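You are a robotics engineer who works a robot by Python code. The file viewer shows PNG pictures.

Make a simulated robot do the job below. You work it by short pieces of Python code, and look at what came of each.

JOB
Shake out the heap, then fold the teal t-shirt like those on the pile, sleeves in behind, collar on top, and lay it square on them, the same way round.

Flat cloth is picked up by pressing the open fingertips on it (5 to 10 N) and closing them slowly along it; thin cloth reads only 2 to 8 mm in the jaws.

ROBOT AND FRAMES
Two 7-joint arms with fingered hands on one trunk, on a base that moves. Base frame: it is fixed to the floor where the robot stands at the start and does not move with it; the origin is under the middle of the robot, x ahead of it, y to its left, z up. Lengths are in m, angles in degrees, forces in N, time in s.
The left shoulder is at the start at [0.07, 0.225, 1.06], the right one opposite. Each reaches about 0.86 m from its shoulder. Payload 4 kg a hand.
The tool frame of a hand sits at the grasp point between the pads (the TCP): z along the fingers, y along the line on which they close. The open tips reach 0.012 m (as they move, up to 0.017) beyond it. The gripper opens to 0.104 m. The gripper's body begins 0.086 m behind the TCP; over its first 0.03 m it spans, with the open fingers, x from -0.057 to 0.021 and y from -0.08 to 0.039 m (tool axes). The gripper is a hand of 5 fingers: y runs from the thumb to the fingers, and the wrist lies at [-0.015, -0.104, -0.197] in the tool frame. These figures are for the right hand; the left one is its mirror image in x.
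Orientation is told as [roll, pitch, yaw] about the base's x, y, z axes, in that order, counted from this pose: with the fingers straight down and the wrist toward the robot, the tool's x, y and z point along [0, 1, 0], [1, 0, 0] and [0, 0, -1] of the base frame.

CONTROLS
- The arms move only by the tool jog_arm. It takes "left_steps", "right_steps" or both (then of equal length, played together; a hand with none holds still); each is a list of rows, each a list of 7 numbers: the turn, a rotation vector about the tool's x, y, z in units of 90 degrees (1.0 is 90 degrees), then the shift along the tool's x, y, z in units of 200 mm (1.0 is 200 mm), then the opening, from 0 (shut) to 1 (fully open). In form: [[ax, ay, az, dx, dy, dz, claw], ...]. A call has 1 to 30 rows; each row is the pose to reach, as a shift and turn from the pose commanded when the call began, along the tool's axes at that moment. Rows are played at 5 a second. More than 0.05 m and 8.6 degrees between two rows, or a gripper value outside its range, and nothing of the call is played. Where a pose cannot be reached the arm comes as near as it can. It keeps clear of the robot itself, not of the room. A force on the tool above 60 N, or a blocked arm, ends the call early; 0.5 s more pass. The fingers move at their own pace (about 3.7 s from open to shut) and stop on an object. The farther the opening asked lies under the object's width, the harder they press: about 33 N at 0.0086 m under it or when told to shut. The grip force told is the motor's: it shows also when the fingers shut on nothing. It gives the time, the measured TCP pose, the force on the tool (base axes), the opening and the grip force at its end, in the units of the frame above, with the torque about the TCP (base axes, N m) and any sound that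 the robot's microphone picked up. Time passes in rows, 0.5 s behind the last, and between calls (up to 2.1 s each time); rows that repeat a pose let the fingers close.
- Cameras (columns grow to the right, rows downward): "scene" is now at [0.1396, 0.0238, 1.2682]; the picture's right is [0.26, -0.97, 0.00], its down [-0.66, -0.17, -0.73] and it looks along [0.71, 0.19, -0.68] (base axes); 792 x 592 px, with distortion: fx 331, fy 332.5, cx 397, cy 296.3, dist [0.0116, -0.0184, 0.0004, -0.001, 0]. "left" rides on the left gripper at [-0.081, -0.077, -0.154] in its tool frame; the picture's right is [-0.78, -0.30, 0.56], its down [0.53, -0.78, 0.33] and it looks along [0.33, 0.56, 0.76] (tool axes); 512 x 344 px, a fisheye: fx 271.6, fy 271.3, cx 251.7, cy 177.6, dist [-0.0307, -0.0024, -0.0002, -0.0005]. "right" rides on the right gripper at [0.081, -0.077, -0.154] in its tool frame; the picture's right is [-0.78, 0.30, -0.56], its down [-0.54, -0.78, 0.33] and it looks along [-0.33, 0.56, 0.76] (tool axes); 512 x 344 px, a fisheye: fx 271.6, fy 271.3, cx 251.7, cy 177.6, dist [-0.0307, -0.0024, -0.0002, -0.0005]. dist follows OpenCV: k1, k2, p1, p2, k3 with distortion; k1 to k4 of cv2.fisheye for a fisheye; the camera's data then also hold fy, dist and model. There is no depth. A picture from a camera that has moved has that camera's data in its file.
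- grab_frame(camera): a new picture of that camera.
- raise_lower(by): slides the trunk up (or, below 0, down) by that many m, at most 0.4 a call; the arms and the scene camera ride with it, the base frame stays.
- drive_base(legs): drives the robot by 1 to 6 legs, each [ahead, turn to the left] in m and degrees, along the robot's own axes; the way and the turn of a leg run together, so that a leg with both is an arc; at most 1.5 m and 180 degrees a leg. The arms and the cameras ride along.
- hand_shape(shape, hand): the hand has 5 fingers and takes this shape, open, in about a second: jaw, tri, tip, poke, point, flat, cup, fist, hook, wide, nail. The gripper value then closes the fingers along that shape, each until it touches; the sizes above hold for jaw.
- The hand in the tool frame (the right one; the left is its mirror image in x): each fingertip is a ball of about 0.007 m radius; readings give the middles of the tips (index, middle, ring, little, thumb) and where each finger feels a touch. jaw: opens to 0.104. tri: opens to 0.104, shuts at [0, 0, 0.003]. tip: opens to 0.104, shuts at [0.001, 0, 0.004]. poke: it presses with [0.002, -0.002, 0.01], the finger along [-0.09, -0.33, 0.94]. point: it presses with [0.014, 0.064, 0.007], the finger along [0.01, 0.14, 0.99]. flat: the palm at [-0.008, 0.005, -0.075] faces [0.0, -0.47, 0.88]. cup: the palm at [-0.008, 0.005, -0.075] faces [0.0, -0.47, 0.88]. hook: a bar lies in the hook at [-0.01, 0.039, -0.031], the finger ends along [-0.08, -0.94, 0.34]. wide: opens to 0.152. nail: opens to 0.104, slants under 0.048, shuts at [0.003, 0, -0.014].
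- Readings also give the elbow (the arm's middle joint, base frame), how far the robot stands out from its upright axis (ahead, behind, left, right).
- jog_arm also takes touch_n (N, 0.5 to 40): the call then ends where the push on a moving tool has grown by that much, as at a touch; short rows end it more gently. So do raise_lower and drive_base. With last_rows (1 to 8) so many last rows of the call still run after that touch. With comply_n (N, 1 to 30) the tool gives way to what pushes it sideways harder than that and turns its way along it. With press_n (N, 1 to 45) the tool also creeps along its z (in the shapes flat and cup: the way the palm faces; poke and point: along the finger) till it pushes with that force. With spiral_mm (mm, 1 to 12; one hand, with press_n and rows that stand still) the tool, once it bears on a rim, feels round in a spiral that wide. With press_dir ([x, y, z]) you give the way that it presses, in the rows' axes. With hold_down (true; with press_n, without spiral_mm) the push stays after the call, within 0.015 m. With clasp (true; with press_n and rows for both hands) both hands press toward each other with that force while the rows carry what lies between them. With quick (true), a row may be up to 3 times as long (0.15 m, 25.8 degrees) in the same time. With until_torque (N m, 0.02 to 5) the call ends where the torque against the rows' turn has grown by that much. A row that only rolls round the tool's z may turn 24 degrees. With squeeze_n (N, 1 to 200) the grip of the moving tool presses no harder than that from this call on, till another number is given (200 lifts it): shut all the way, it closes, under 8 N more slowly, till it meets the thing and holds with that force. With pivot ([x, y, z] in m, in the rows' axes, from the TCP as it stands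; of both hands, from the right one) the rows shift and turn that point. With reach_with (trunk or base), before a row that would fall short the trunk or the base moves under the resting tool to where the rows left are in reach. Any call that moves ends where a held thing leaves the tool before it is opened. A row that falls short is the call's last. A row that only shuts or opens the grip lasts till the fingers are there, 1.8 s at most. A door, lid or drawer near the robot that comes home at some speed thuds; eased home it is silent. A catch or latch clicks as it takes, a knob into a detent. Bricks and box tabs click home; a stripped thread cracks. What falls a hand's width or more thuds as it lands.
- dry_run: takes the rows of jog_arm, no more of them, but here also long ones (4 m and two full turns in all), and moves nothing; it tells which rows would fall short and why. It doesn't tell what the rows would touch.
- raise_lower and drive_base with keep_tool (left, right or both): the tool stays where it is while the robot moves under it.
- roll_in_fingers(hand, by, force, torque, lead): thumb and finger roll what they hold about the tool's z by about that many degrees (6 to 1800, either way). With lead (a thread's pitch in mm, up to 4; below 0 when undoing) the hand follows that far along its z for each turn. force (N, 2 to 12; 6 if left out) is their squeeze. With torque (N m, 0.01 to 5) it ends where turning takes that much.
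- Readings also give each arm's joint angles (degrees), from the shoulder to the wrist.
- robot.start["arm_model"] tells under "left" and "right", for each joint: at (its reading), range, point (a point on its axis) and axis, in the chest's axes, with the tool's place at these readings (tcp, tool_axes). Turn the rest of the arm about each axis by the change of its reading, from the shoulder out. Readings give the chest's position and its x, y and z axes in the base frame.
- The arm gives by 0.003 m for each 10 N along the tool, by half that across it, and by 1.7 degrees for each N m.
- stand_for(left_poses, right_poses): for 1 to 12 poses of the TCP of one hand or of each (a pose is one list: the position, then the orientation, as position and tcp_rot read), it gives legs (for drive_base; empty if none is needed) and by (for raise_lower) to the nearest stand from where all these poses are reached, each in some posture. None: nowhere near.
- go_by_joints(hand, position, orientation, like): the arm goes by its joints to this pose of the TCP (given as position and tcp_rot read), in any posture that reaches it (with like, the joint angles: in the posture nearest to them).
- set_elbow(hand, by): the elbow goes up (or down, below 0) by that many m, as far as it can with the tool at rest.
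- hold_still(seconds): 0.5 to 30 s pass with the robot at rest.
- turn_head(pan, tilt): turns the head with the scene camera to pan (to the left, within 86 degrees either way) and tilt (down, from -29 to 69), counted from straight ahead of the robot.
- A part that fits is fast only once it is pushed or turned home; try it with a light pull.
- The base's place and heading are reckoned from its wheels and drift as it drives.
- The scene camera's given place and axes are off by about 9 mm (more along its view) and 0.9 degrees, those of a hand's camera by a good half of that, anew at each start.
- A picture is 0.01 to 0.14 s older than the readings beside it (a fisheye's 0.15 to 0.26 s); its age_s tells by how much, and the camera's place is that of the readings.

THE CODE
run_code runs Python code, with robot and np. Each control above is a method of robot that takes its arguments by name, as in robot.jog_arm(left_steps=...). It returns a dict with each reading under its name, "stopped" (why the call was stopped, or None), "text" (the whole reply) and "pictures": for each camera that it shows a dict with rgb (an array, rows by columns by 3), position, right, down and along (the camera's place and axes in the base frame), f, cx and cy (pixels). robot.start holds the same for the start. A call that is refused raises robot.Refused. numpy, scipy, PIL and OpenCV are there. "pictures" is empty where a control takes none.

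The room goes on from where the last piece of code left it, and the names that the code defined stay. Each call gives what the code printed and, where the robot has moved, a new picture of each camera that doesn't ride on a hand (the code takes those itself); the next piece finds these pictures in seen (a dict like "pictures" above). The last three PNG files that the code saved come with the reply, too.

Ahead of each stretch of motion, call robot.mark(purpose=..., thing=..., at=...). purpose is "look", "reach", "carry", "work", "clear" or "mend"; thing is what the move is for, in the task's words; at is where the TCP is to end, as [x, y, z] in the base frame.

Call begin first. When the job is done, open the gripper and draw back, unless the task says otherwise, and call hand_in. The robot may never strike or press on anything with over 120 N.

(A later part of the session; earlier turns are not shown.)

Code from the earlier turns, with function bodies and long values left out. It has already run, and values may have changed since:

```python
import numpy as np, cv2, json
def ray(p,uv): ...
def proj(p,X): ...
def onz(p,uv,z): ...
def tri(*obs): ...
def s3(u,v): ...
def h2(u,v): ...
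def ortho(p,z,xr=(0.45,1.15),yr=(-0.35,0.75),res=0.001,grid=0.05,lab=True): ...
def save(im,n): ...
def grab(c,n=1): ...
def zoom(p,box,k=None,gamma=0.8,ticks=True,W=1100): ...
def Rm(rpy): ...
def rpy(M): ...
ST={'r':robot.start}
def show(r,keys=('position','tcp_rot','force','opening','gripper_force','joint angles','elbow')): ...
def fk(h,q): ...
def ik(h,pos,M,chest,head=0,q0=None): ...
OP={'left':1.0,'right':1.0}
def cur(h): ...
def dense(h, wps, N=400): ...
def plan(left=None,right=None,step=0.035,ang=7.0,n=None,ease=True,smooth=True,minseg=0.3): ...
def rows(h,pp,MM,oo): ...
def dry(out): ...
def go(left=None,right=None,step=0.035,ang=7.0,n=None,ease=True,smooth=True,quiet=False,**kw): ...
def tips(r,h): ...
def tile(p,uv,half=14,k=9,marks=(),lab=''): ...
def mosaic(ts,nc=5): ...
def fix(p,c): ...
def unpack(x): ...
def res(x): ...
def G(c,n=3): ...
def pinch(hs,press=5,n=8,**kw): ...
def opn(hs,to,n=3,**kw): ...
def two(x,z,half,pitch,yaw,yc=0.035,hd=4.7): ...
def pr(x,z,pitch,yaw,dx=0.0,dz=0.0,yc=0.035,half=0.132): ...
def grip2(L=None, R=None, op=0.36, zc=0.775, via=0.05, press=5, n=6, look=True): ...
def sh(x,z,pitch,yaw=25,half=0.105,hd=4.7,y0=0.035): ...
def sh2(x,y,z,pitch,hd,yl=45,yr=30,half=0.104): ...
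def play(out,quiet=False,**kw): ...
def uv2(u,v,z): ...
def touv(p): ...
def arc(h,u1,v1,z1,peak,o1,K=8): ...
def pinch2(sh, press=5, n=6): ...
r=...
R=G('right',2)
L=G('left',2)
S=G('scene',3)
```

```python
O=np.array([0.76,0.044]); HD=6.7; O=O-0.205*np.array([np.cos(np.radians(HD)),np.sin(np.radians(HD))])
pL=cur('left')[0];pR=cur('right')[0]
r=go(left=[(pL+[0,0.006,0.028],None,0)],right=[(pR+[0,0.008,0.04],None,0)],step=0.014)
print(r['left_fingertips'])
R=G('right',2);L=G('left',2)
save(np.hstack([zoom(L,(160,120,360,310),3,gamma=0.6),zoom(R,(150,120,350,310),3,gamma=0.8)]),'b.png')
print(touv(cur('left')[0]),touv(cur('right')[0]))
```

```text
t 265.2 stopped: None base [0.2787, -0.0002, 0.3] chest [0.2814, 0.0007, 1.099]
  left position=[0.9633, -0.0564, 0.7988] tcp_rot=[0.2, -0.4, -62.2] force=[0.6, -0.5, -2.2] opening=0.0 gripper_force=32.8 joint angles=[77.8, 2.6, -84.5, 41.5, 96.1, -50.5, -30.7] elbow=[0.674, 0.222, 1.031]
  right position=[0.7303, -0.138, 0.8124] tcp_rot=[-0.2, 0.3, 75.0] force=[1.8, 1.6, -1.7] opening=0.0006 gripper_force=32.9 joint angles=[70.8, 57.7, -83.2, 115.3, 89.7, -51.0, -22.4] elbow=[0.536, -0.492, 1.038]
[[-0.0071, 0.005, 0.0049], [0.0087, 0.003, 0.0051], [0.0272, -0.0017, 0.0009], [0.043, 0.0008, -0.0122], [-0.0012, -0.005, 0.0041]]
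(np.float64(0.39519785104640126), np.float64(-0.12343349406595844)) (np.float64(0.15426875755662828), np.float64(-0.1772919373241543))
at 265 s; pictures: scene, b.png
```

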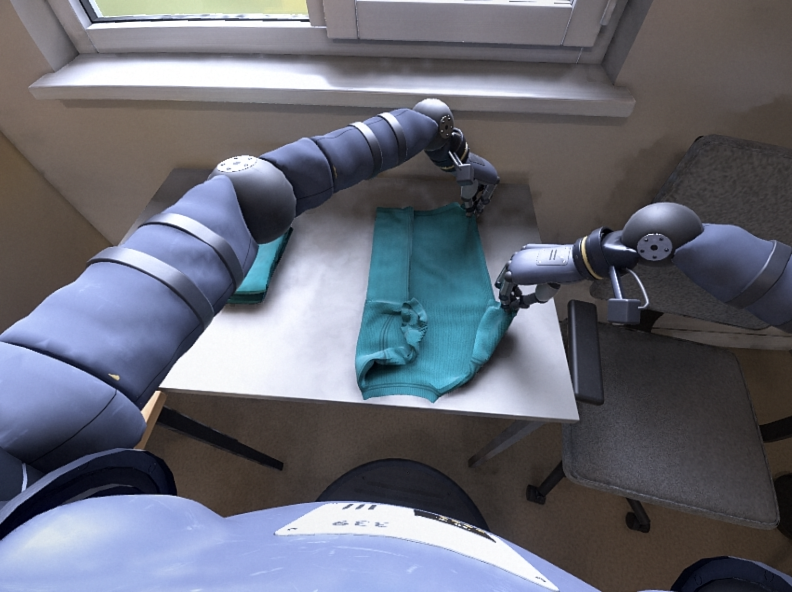

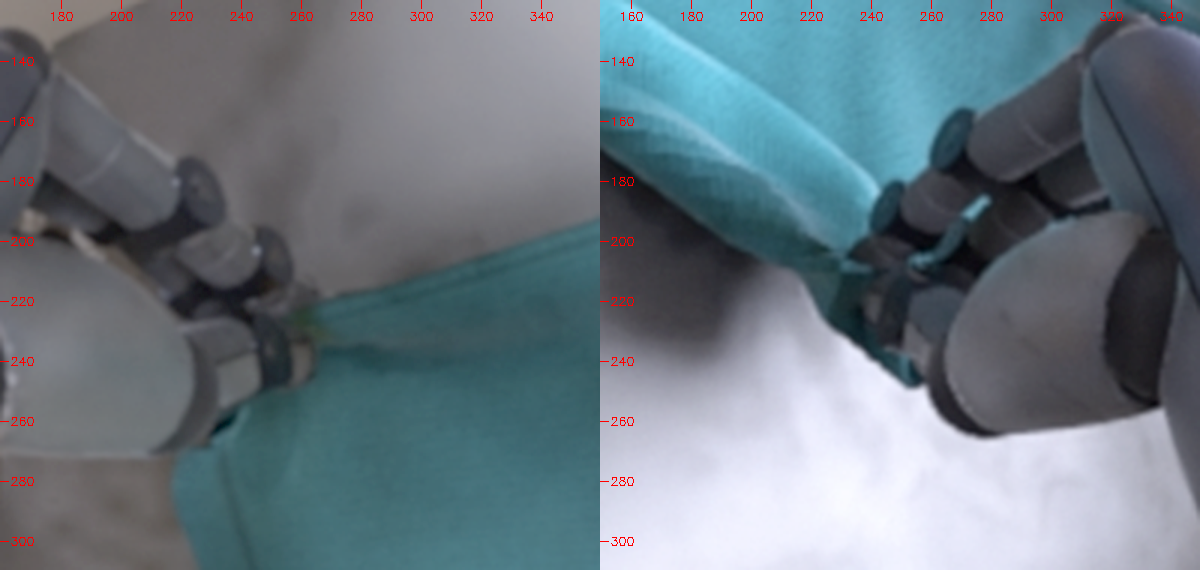

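```python
WL=[(uv2(0.395,-0.108,0.815),(0,-4,-63),0),(uv2(0.395,-0.085,0.820),(0,-9,-64),0),(uv2(0.395,-0.064,0.812),(0,-14,-65),0),(uv2(0.395,-0.052,0.800),(0,-18,-66),0),(uv2(0.395,-0.047,0.789),(0,-20,-66),0)]
WR=[(uv2(0.143,-0.145,0.845),(0,0,80),0),(uv2(0.128,-0.09,0.865),(0,3,85),0),(uv2(0.118,-0.035,0.853),(0,6,90),0),(uv2(0.113,0.002,0.828),(0,9,93),0),(uv2(0.112,0.016,0.806),(0,10,95),0)]
pl=plan(left=WL,right=WR,step=0.017,ang=4); d=dry(pl)
if 'every row' in d['text']:
    robot.mark(purpose='work',thing='right side and sleeve of the teal t-shirt: fold in',at=WL[-1][0].tolist())
    r=play(pl)
    S=G('scene',4);R=G('right',4);L=G('left',4)
    save(ortho(S,0.77,xr=(0.53,1.03),yr=(-0.22,0.32),res=0.0005,grid=0.02),'os.png');save(zoom(R,(80,40,460,344),3,gamma=0.8),'r.png');save(zoom(L,(140,0,512,344),3,gamma=0.7),'l.png')
```

```text
dry 18 rows: every row is in reach
left fingertips at the last pose, as now bent (base frame): [[0.95, 0.011, 0.786], [0.964, 0.019, 0.786], [0.978, 0.031, 0.788], [0.992, 0.04, 0.801], [0.951, 0.022, 0.784]]
right fingertips at the last pose, as now bent (base frame): [[0.658, 0.057, 0.8], [0.677, 0.056, 0.801], [0.693, 0.053, 0.805], [0.708, 0.06, 0.817], [0.665, 0.051, 0.806]]
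t 269.5 stopped: None base [0.2787, -0.0002, 0.3] chest [0.2815, 0.0006, 1.0994]
  left position=[0.954, 0.0192, 0.7886] tcp_rot=[-0.3, -19.8, -65.7] force=[-0.7, -0.1, 1.1] opening=0.0 gripper_force=33.2 joint angles=[64.6, 22.4, -70.9, 59.8, 107.3, -41.1, -52.3] elbow=[0.635, 0.335, 0.971]
  right position=[0.6657, 0.049, 0.8053] tcp_rot=[-0.1, 9.9, 94.6] force=[2.8, 1.2, 0.2] opening=0.0004 gripper_force=32.7 joint angles=[77.1, 21.9, -90.9, 109.9, 79.9, -61.8, -7.1] elbow=[0.658, -0.328, 1.029]
at 269 s; pictures: scene, os.png, r.png, l.png
```

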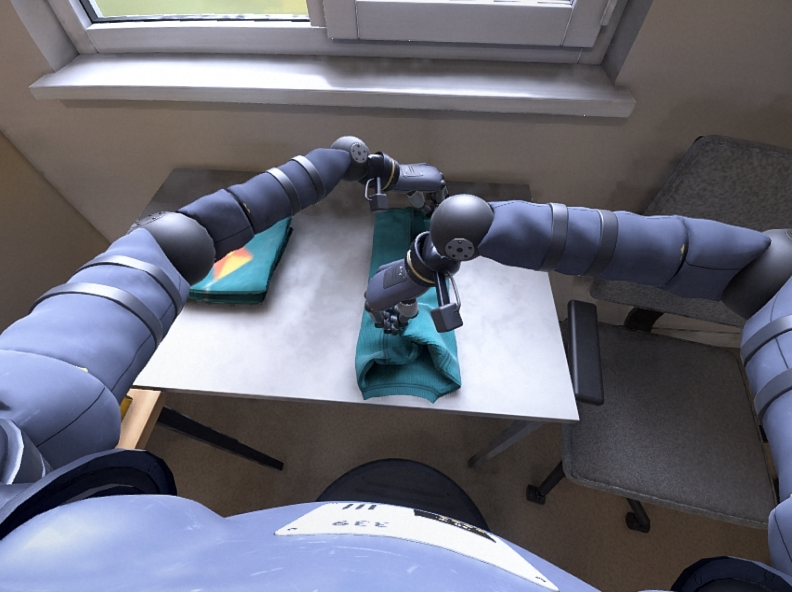

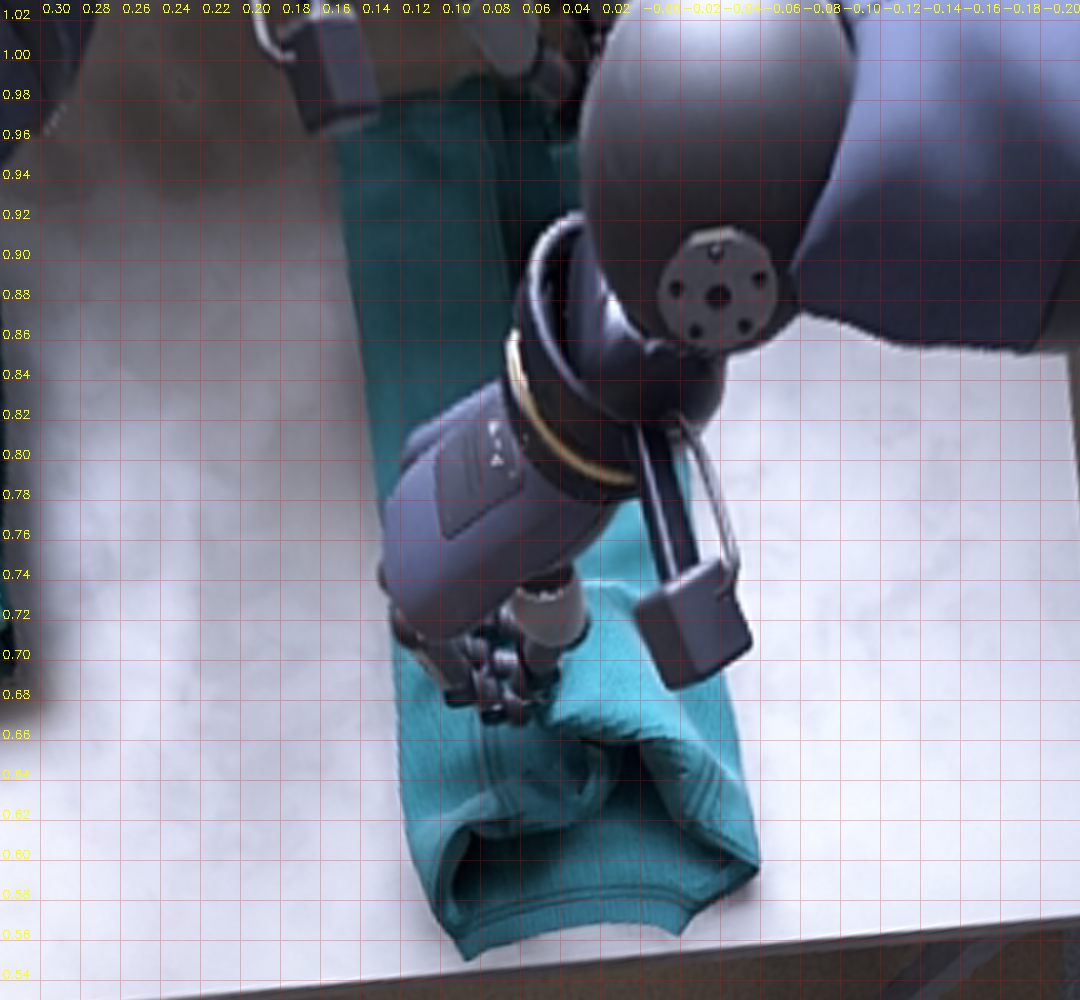

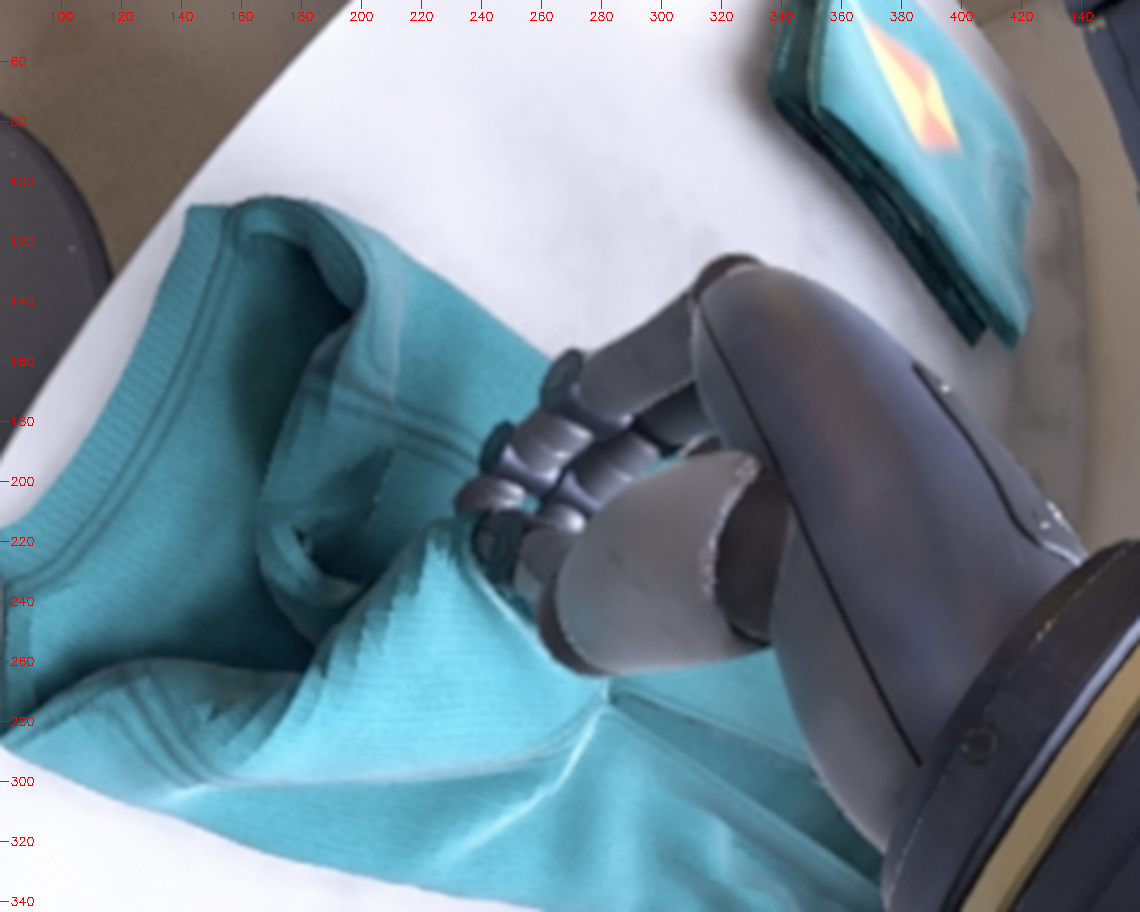

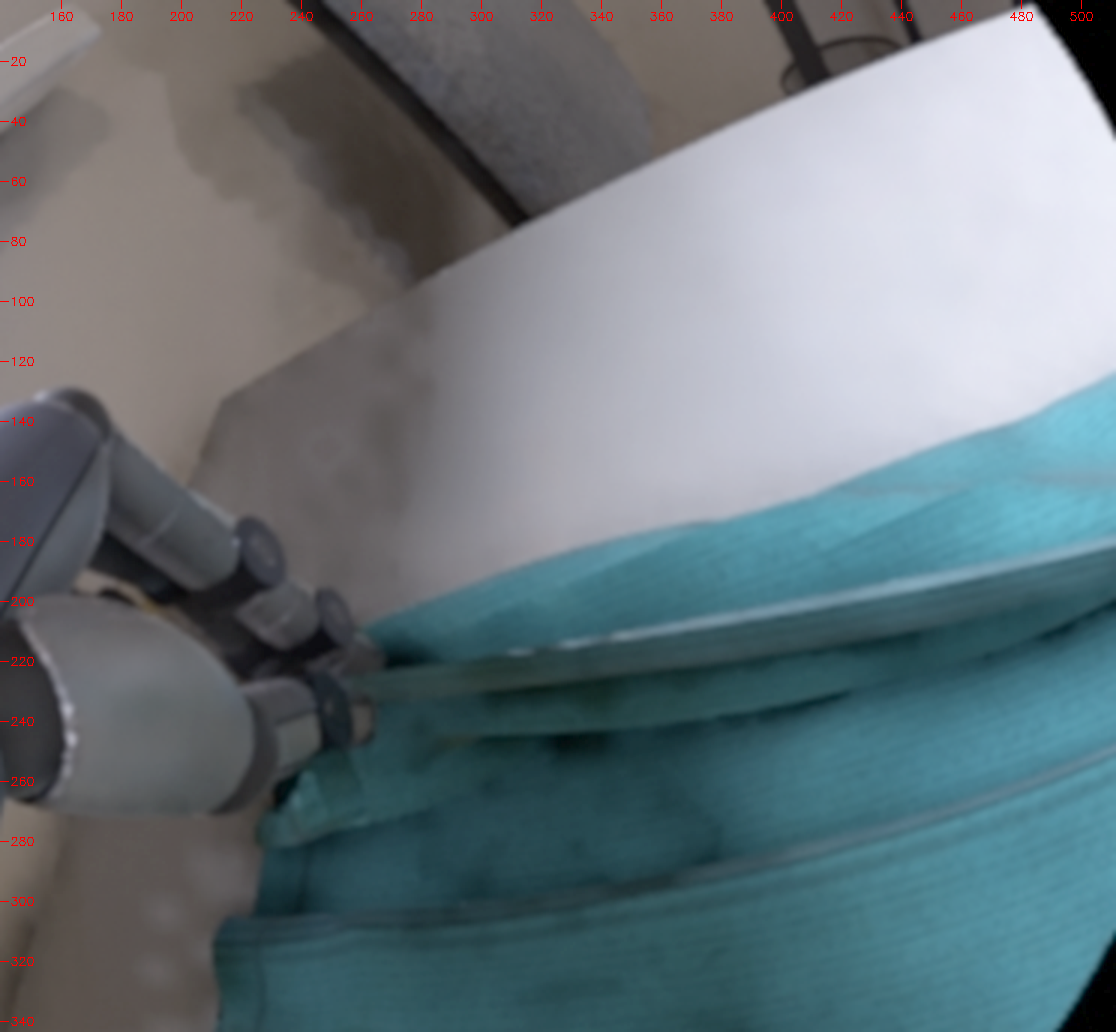

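```python
save(ortho(L,0.768,xr=(0.74,1.02),yr=(-0.08,0.18),res=0.0003,grid=0.02),'ol.png')
for uv in [(262,208),(300,193),(350,178),(400,167),(450,149),(500,129)]:
    p=onz(L,uv,0.767); print(p.round(3),np.round(touv(p),3))
for uv in [(226,278),(300,246),(400,234),(212,306),(300,304)]:
    p=onz(L,uv,0.773); print('in',p.round(3),np.round(touv(p),3))
```

```text
[ 0.971 -0.016  0.767] [ 0.408 -0.084]
[ 0.934 -0.022  0.767] [ 0.371 -0.086]
[ 0.892 -0.024  0.767] [ 0.328 -0.083]
[ 0.855 -0.021  0.767] [ 0.291 -0.076]
[ 0.818 -0.024  0.767] [ 0.254 -0.074]
[ 0.777 -0.027  0.767] [ 0.213 -0.073]
in [0.983 0.049 0.773] [ 0.427 -0.021]
in [0.922 0.027 0.773] [ 0.364 -0.036]
in [0.857 0.029 0.773] [ 0.3   -0.026]
in [0.989 0.072 0.773] [0.436 0.002]
in [0.915 0.066 0.773] [0.361 0.003]
at 269 s; pictures: ol.png
```

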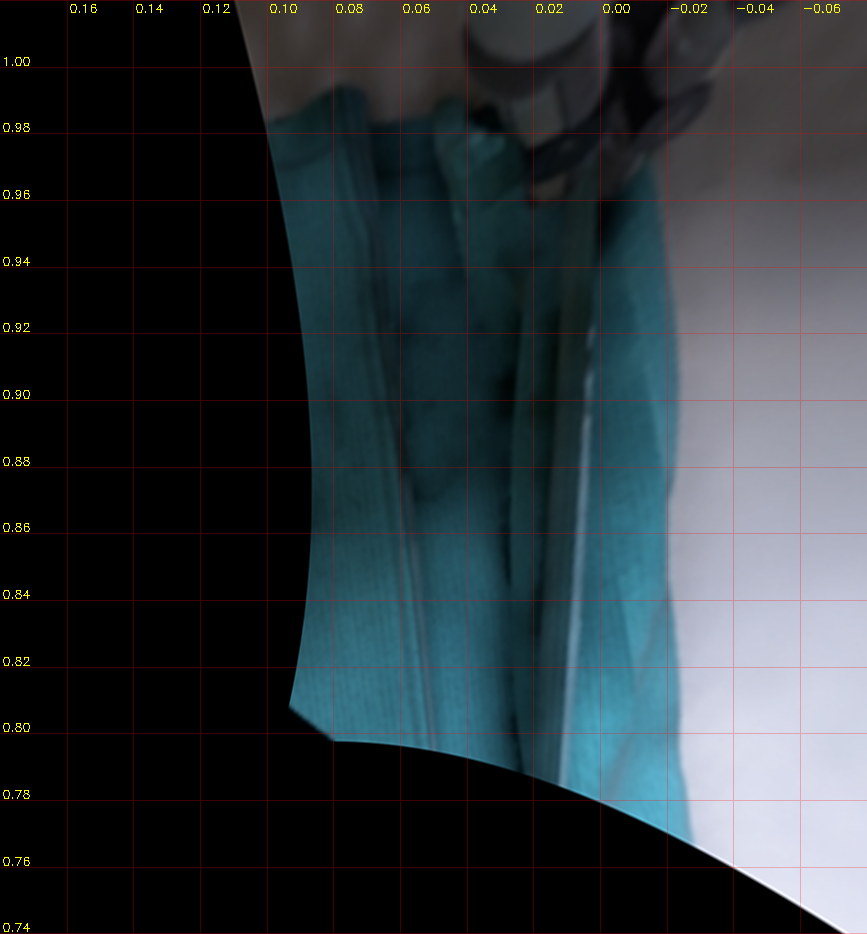

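```python
pL=cur('left')[0];pR=cur('right')[0]
go(left=[(pL+[0,0.004,-0.003],None,0)],right=[(pR+[0,-0.006,-0.004],None,0)],n=2,quiet=True)
robot.mark(purpose='clear',thing='right side of the teal t-shirt',at=(pL+[0,0.02,0.06]).tolist())
opn(['left','right'],0.22,n=1)
pL=cur('left')[0];pR=cur('right')[0]
robot.mark(purpose='reach',thing='shoulders of the teal t-shirt',at=[0.76,0.21,0.90])
pl=plan(left=[(pL+[-0.003,0.018,0.05],(0,-18,-66),0.25),((0.88,0.14,0.89),(0,-8,-62),0.3),((0.76,0.21,0.90),(0,0,-60),0.35)],right=[(pR+[0,0.004,0.055],(0,8,94),0.25),((0.68,-0.04,0.89),(0,3,80),0.3),((0.72,-0.13,0.90),(0,0,68),0.35)])
d=dry(pl); r=play(pl)
S=G('scene',4);R=G('right',4);L=G('left',4)
save(ortho(S,0.77,xr=(0.53,1.03),yr=(-0.22,0.32),res=0.0005,grid=0.02),'os.png');save(zoom(R,(60,0,440,300),3,gamma=0.8),'r.png');save(zoom(L,(100,0,480,300),3,gamma=0.7),'l.png')
```

```text
dry 12 rows: every row is in reach
left fingertips at the last pose, as now bent (base frame): [[0.765, 0.191, 0.896], [0.78, 0.2, 0.896], [0.794, 0.208, 0.899], [0.807, 0.213, 0.912], [0.751, 0.228, 0.897]]
right fingertips at the last pose, as now bent (base frame): [[0.722, -0.11, 0.896], [0.738, -0.116, 0.896], [0.754, -0.122, 0.9], [0.768, -0.126, 0.912], [0.713, -0.148, 0.897]]
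t 274.5 stopped: None base [0.2787, -0.0002, 0.3] chest [0.2814, 0.0008, 1.098]
  left position=[0.7601, 0.2102, 0.8996] tcp_rot=[0.0, -0.3, -60.1] force=[1.3, -1.5, -0.6] opening=0.0368 gripper_force=0.0 joint angles=[79.8, 66.9, -78.0, 114.8, 96.6, -57.8, -15.3] elbow=[0.496, 0.522, 1.076]
  right position=[0.7212, -0.1295, 0.9005] tcp_rot=[0.1, 0.2, 68.4] force=[1.9, 1.2, -0.7] opening=0.0358 gripper_force=0.0 joint angles=[79.5, 59.0, -77.5, 122.1, 91.4, -59.1, -6.8] elbow=[0.537, -0.496, 1.068]
at 274 s; pictures: scene, os.png, r.png, l.png
```

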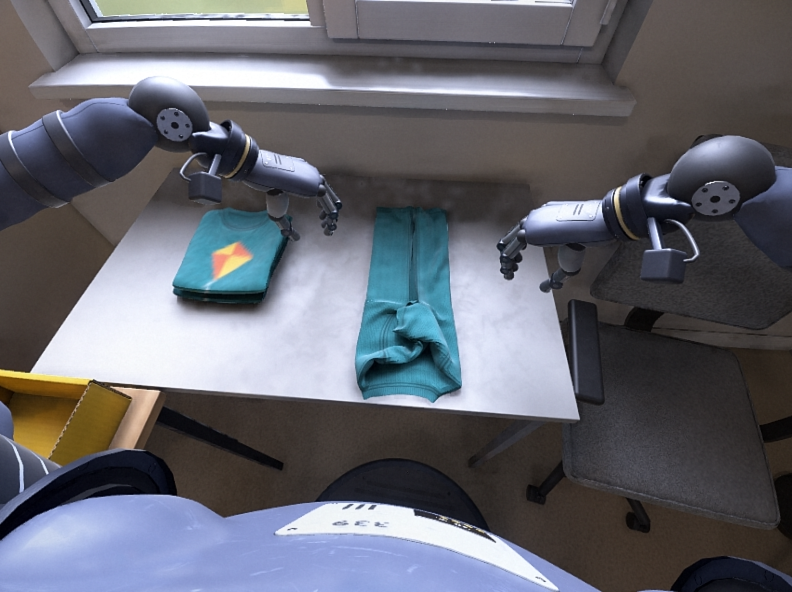

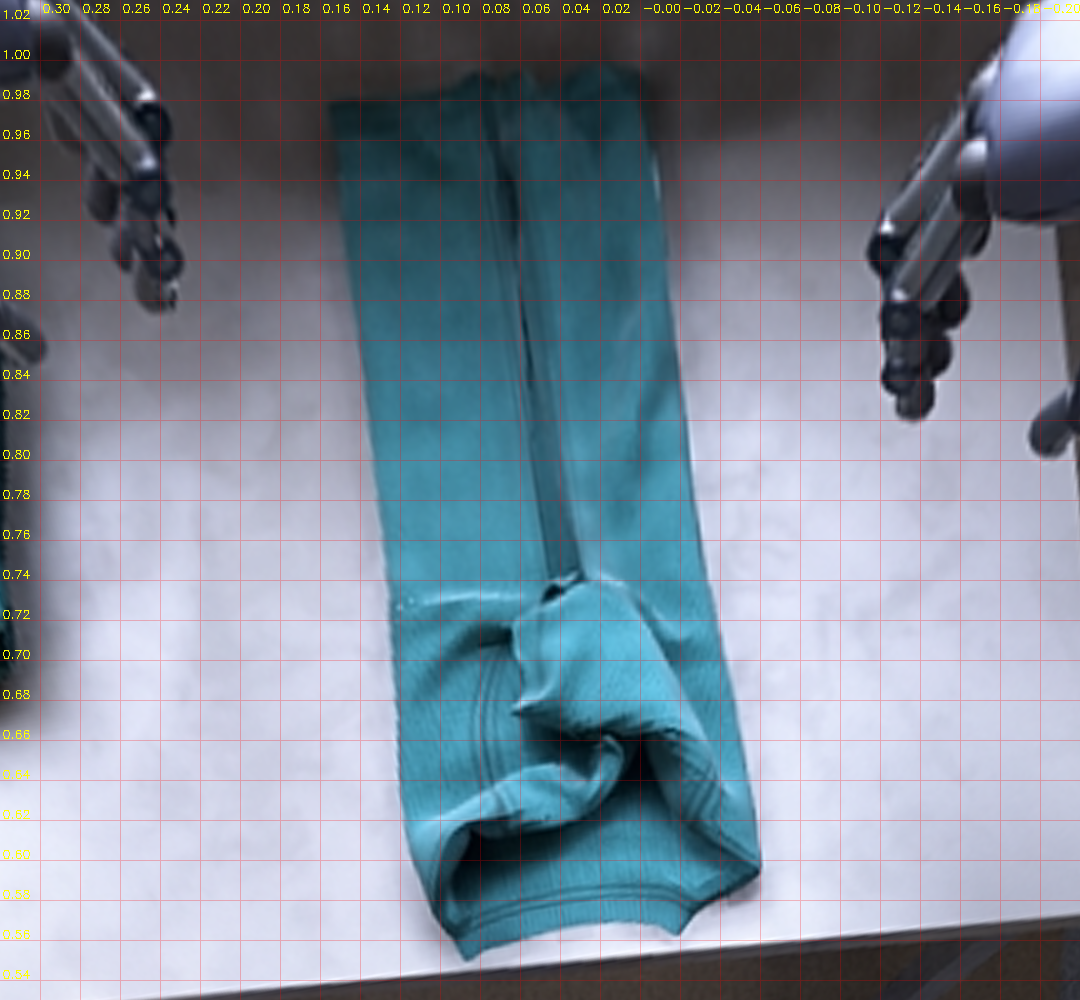

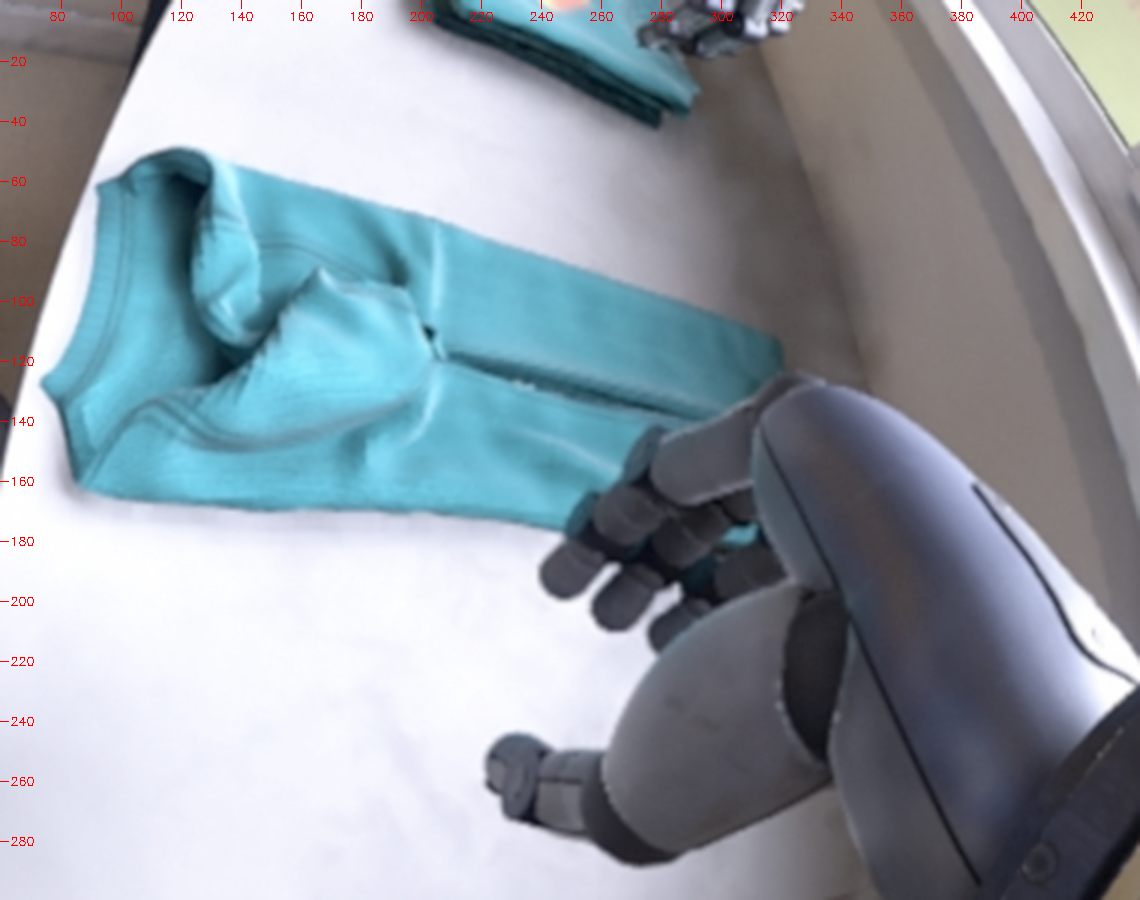

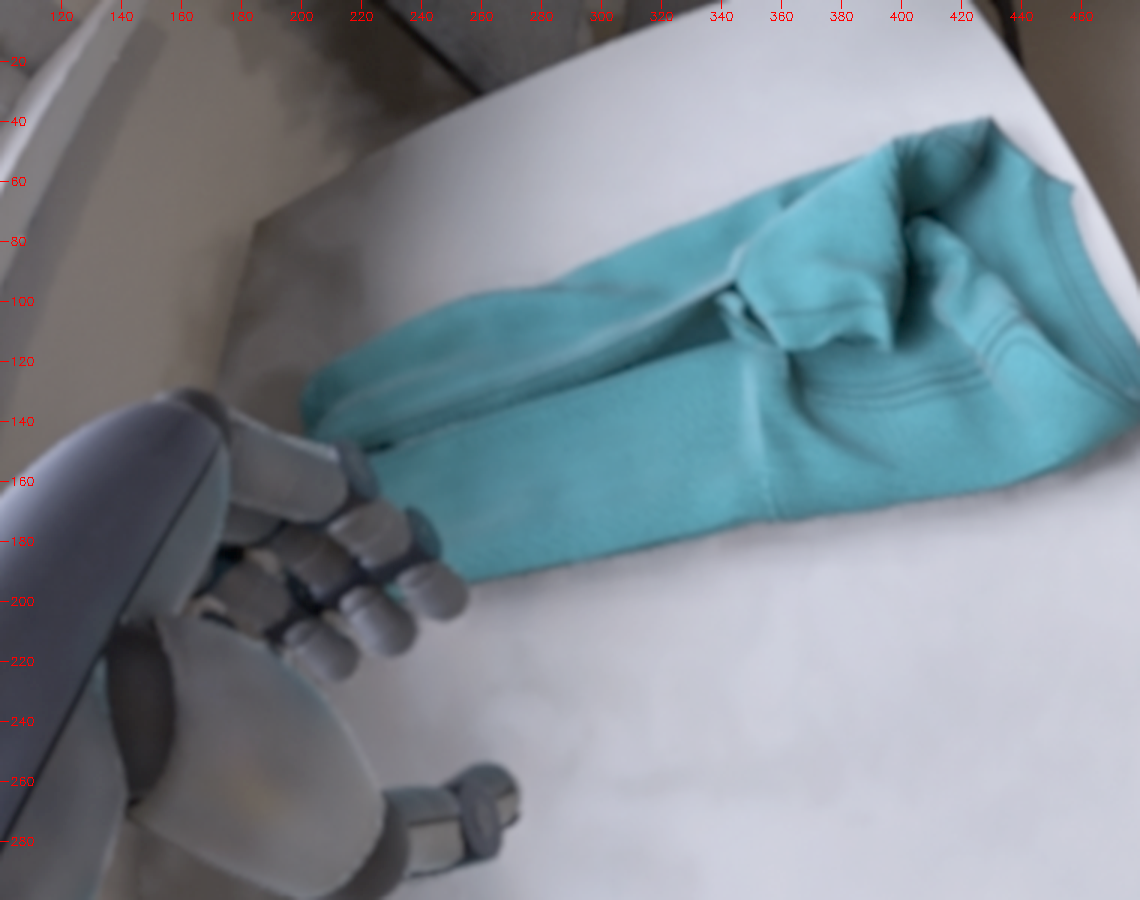

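```python
S=G('scene',6);R=G('right',6);L=G('left',6)
save(zoom(S,(345,285,475,410),8,gamma=0.8),'s.png');save(zoom(R,(65,35,225,180),7,gamma=0.9),'r.png');save(zoom(L,(330,25,500,180),6,gamma=0.8),'l.png')
print('R cuff top',tri((R,(166,88)),(L,(396,116))))
print('R shoulder corner',tri((R,(86,162)),(L,(430,39))))
print('R seam',tri((R,(112,133)),(L,(400,46))))
print('L seam',tri((R,(132,76)),(L,(442,106))))
print('L sleeve tip',tri((R,(143,114)),(L,(405,73))))
```

```text
R cuff top (array([0.6668, 0.0643, 0.7814]), array([0.001, 0.001]))
R shoulder corner (array([ 0.5927, -0.0603,  0.772 ]), array([0.0019, 0.0019]))
R seam (array([ 0.6282, -0.0309,  0.7958]), array([0.012, 0.012]))
L seam (array([0.6133, 0.0627, 0.7868]), array([0.0047, 0.0047]))
L sleeve tip (array([0.6449, 0.0092, 0.788 ]), array([0.0012, 0.0012]))
at 274 s; pictures: s.png, r.png, l.png
```

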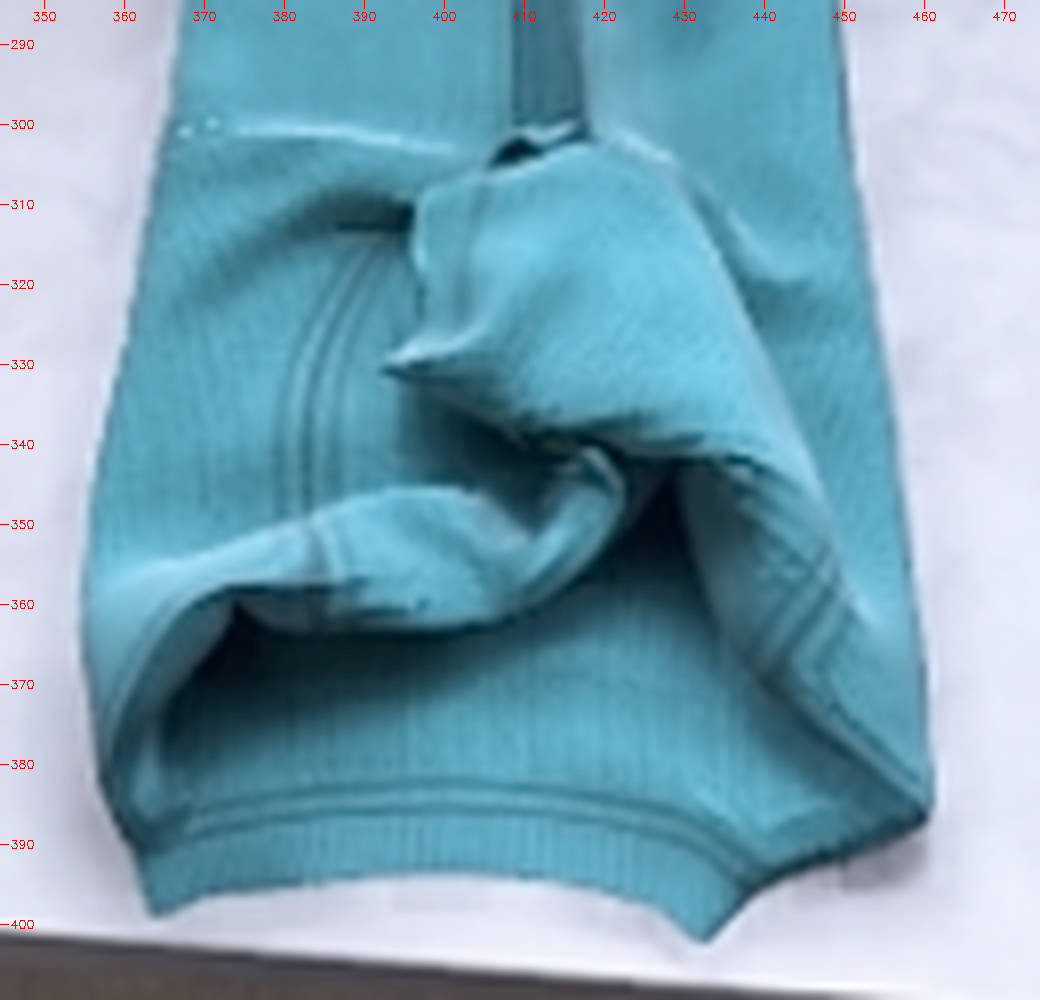

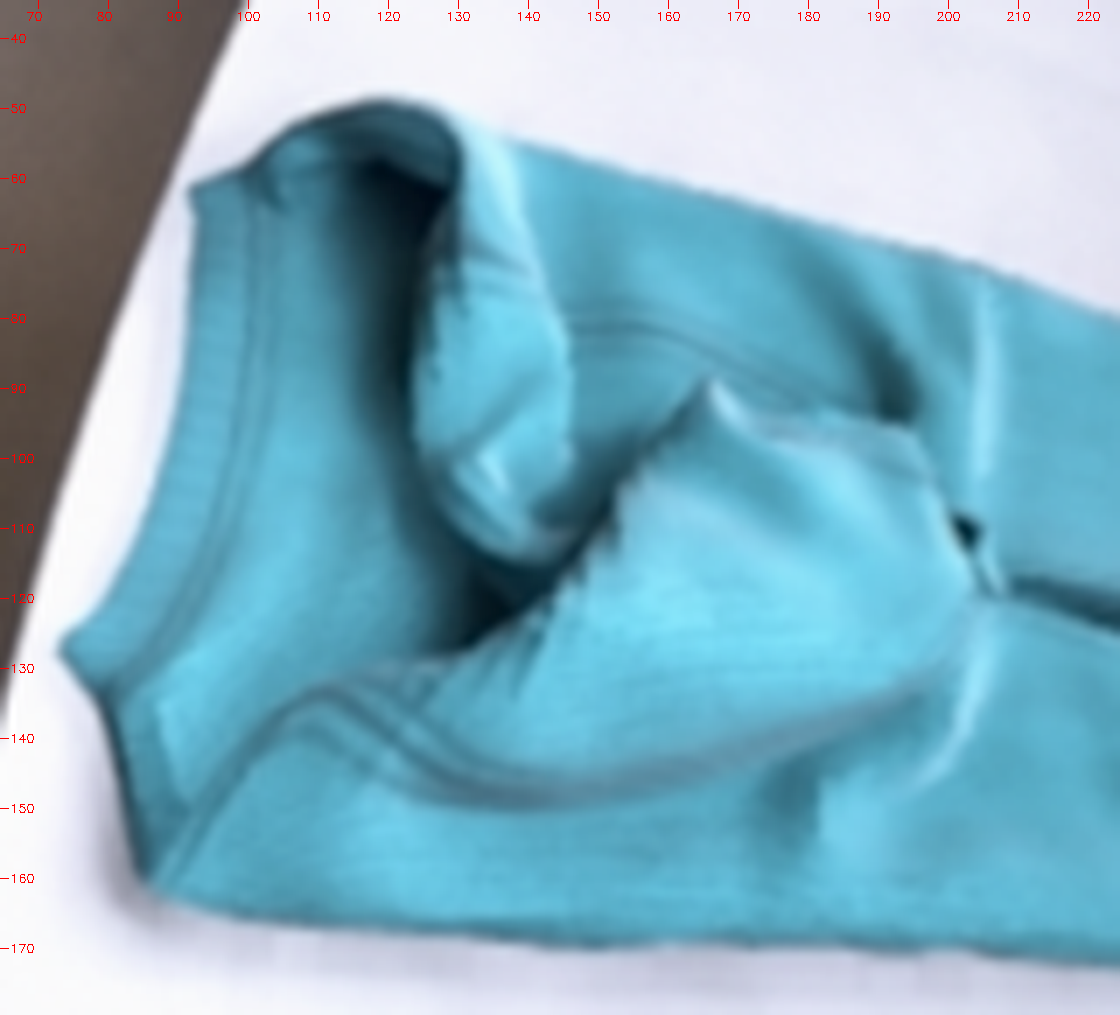

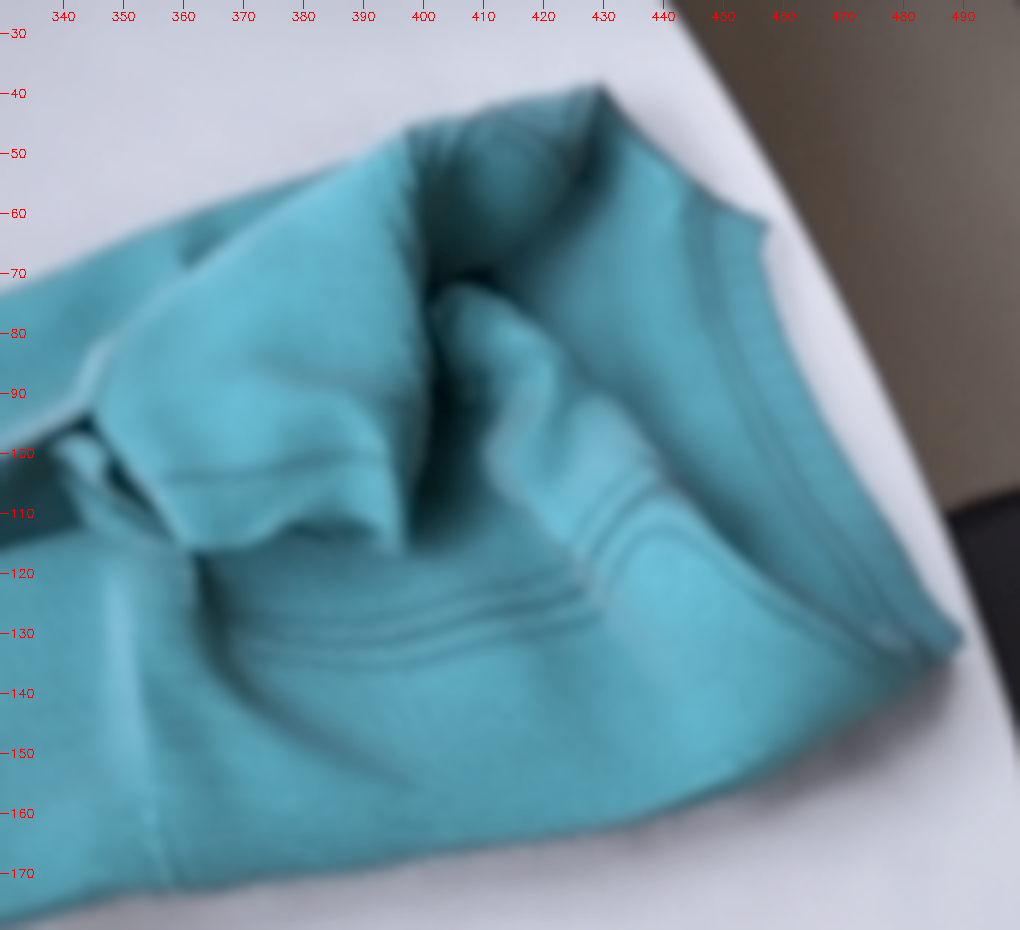

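```python
import inspect, time
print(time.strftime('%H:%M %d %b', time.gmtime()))
S=G('scene',4)
save(zoom(S,(0,0,792,592),1.5,1.0),'s.png')
save(ortho(S,0.77,(0.48,1.1),(-0.15,0.6),0.0008,0.05),'o.png')
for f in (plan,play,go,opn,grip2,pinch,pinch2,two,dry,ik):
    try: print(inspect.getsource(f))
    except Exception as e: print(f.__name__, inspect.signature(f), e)
```

```text
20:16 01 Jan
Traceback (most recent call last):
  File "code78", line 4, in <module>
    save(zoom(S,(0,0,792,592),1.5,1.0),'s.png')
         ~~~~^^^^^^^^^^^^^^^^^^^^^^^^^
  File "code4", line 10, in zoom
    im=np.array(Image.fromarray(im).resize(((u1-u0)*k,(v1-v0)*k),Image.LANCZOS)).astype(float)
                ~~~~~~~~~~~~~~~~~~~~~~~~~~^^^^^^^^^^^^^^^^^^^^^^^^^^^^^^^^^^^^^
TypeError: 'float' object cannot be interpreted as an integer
at 274 s; pictures: none, as the robot has not moved
```

```python
save(zoom(S,(0,0,792,592),2,1.0),'s.png')
save(ortho(S,0.77,(0.48,1.1),(-0.15,0.6),0.0008,0.05),'o.png')
```

```text
at 274 s; pictures: s.png, o.png
```

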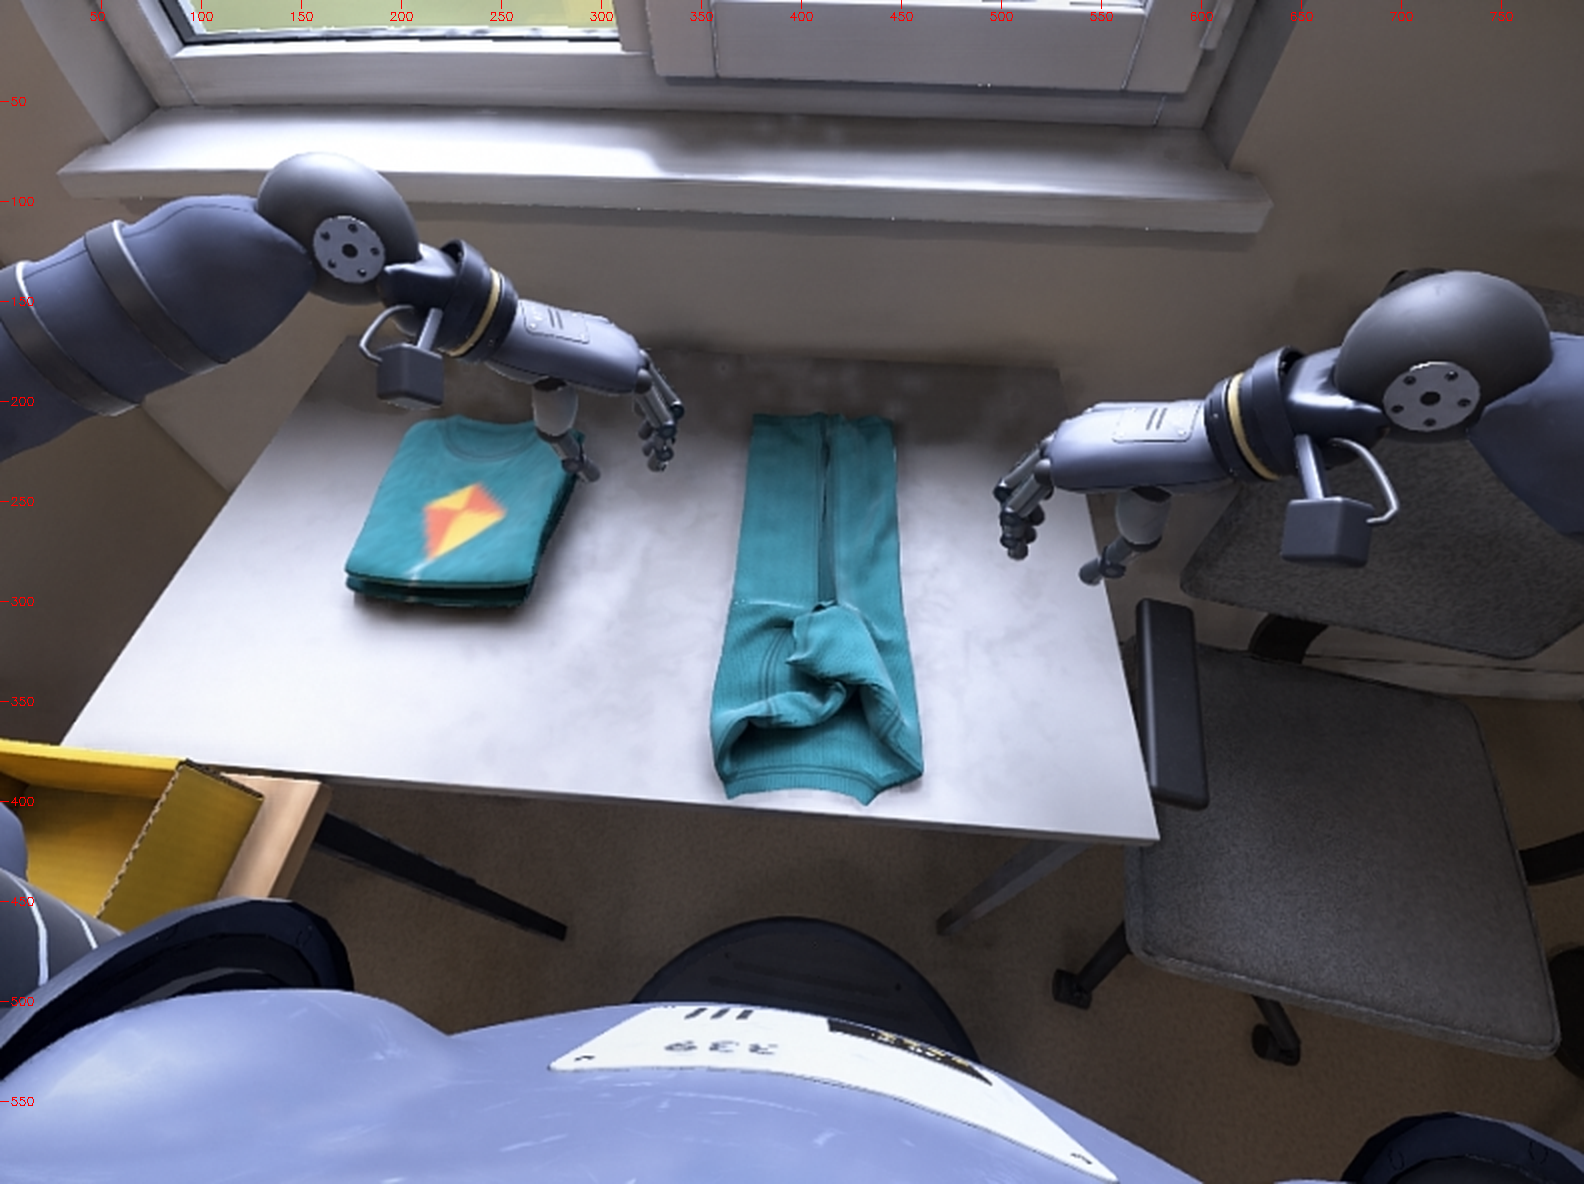

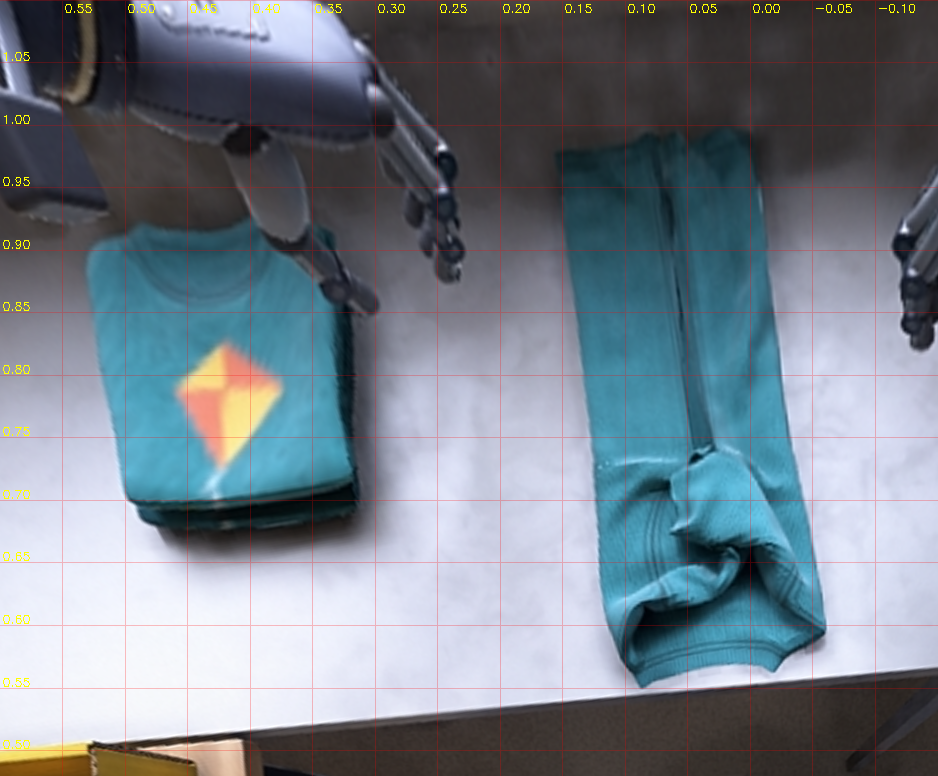

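```python
r=ST['r']
print({k:r[k] for k in r if 'chest' in k or 'elbow' in k or 'joint' in k or 'base' in k})
chest=np.array([v for k,v in r.items() if 'chest' in k and 'pos' in k][0]) if any('chest' in k and 'pos' in k for k in r) else None
print(chest)
save(ortho(S,0.768,(0.88,1.05),(-0.05,0.2),0.0003,0.02),'o.png')
pl=plan(left=[((0.95,0.145,0.86),(0,0,-33),0.33),((0.970,0.135,0.815),(0,0,-31),0.33),((0.970,0.135,0.772),(0,0,-31),0.33),((0.995,0.138,0.79),(0,0,-31),0.0),((0.80,0.115,0.93),(0,0,-33),0),((0.61,0.092,0.82),(0,0,-38),0),((0.60,0.09,0.78),(0,0,-38),0)],
        right=[((0.96,0.0,0.86),(0,0,47),0.33),((0.983,0.02,0.815),(0,0,45),0.33),((0.983,0.02,0.772),(0,0,45),0.33),((1.008,0.023,0.79),(0,0,45),0),((0.813,0.0,0.93),(0,0,47),0),((0.623,-0.023,0.82),(0,0,52),0),((0.613,-0.025,0.78),(0,0,52),0)])
d=dry(pl)
```

```text
{'left_joint angles': [79.8, 66.9, -78.0, 114.8, 96.6, -57.8, -15.3], 'left_elbow': [0.496, 0.522, 1.076], 'right_joint angles': [79.5, 59.0, -77.5, 122.1, 91.4, -59.1, -6.8], 'right_elbow': [0.537, -0.496, 1.068], "left joints allow a turn about the tool's z of": [170.0, -160.0], "right joints allow a turn about the tool's z of": [150.0, -180.0], 'chest position': [0.2814, 0.0008, 1.098], 'chest axes': [[1.0, 0.0027, -0.0002], [-0.0027, 1.0, -0.0001], [0.0002, 0.0001, 1.0]]}
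[2.814e-01 8.000e-04 1.098e+00]
dry 33 rows: left hand would fall short: row 26, 27, 28, 29, 30 (row 26: joint 4 at its end (1 is at the shoulder); short by 0.027 m and 1.0 degrees; the last pose is in reach with the trunk moved by 0.05 m; with reach_with the robot looks for a place from which the rows are in reach)
left fingertips at the last pose, as now bent (base frame): [[0.616, 0.071, 0.776], [0.627, 0.084, 0.776], [0.638, 0.097, 0.779], [0.649, 0.107, 0.792], [0.58, 0.107, 0.777]]
right fingertips at the last pose, as now bent (base frame): [[0.624, -0.001, 0.776], [0.637, -0.012, 0.776], [0.65, -0.022, 0.779], [0.663, -0.03, 0.792], [0.597, -0.045, 0.777]]
at 274 s; pictures: scene, o.png
```

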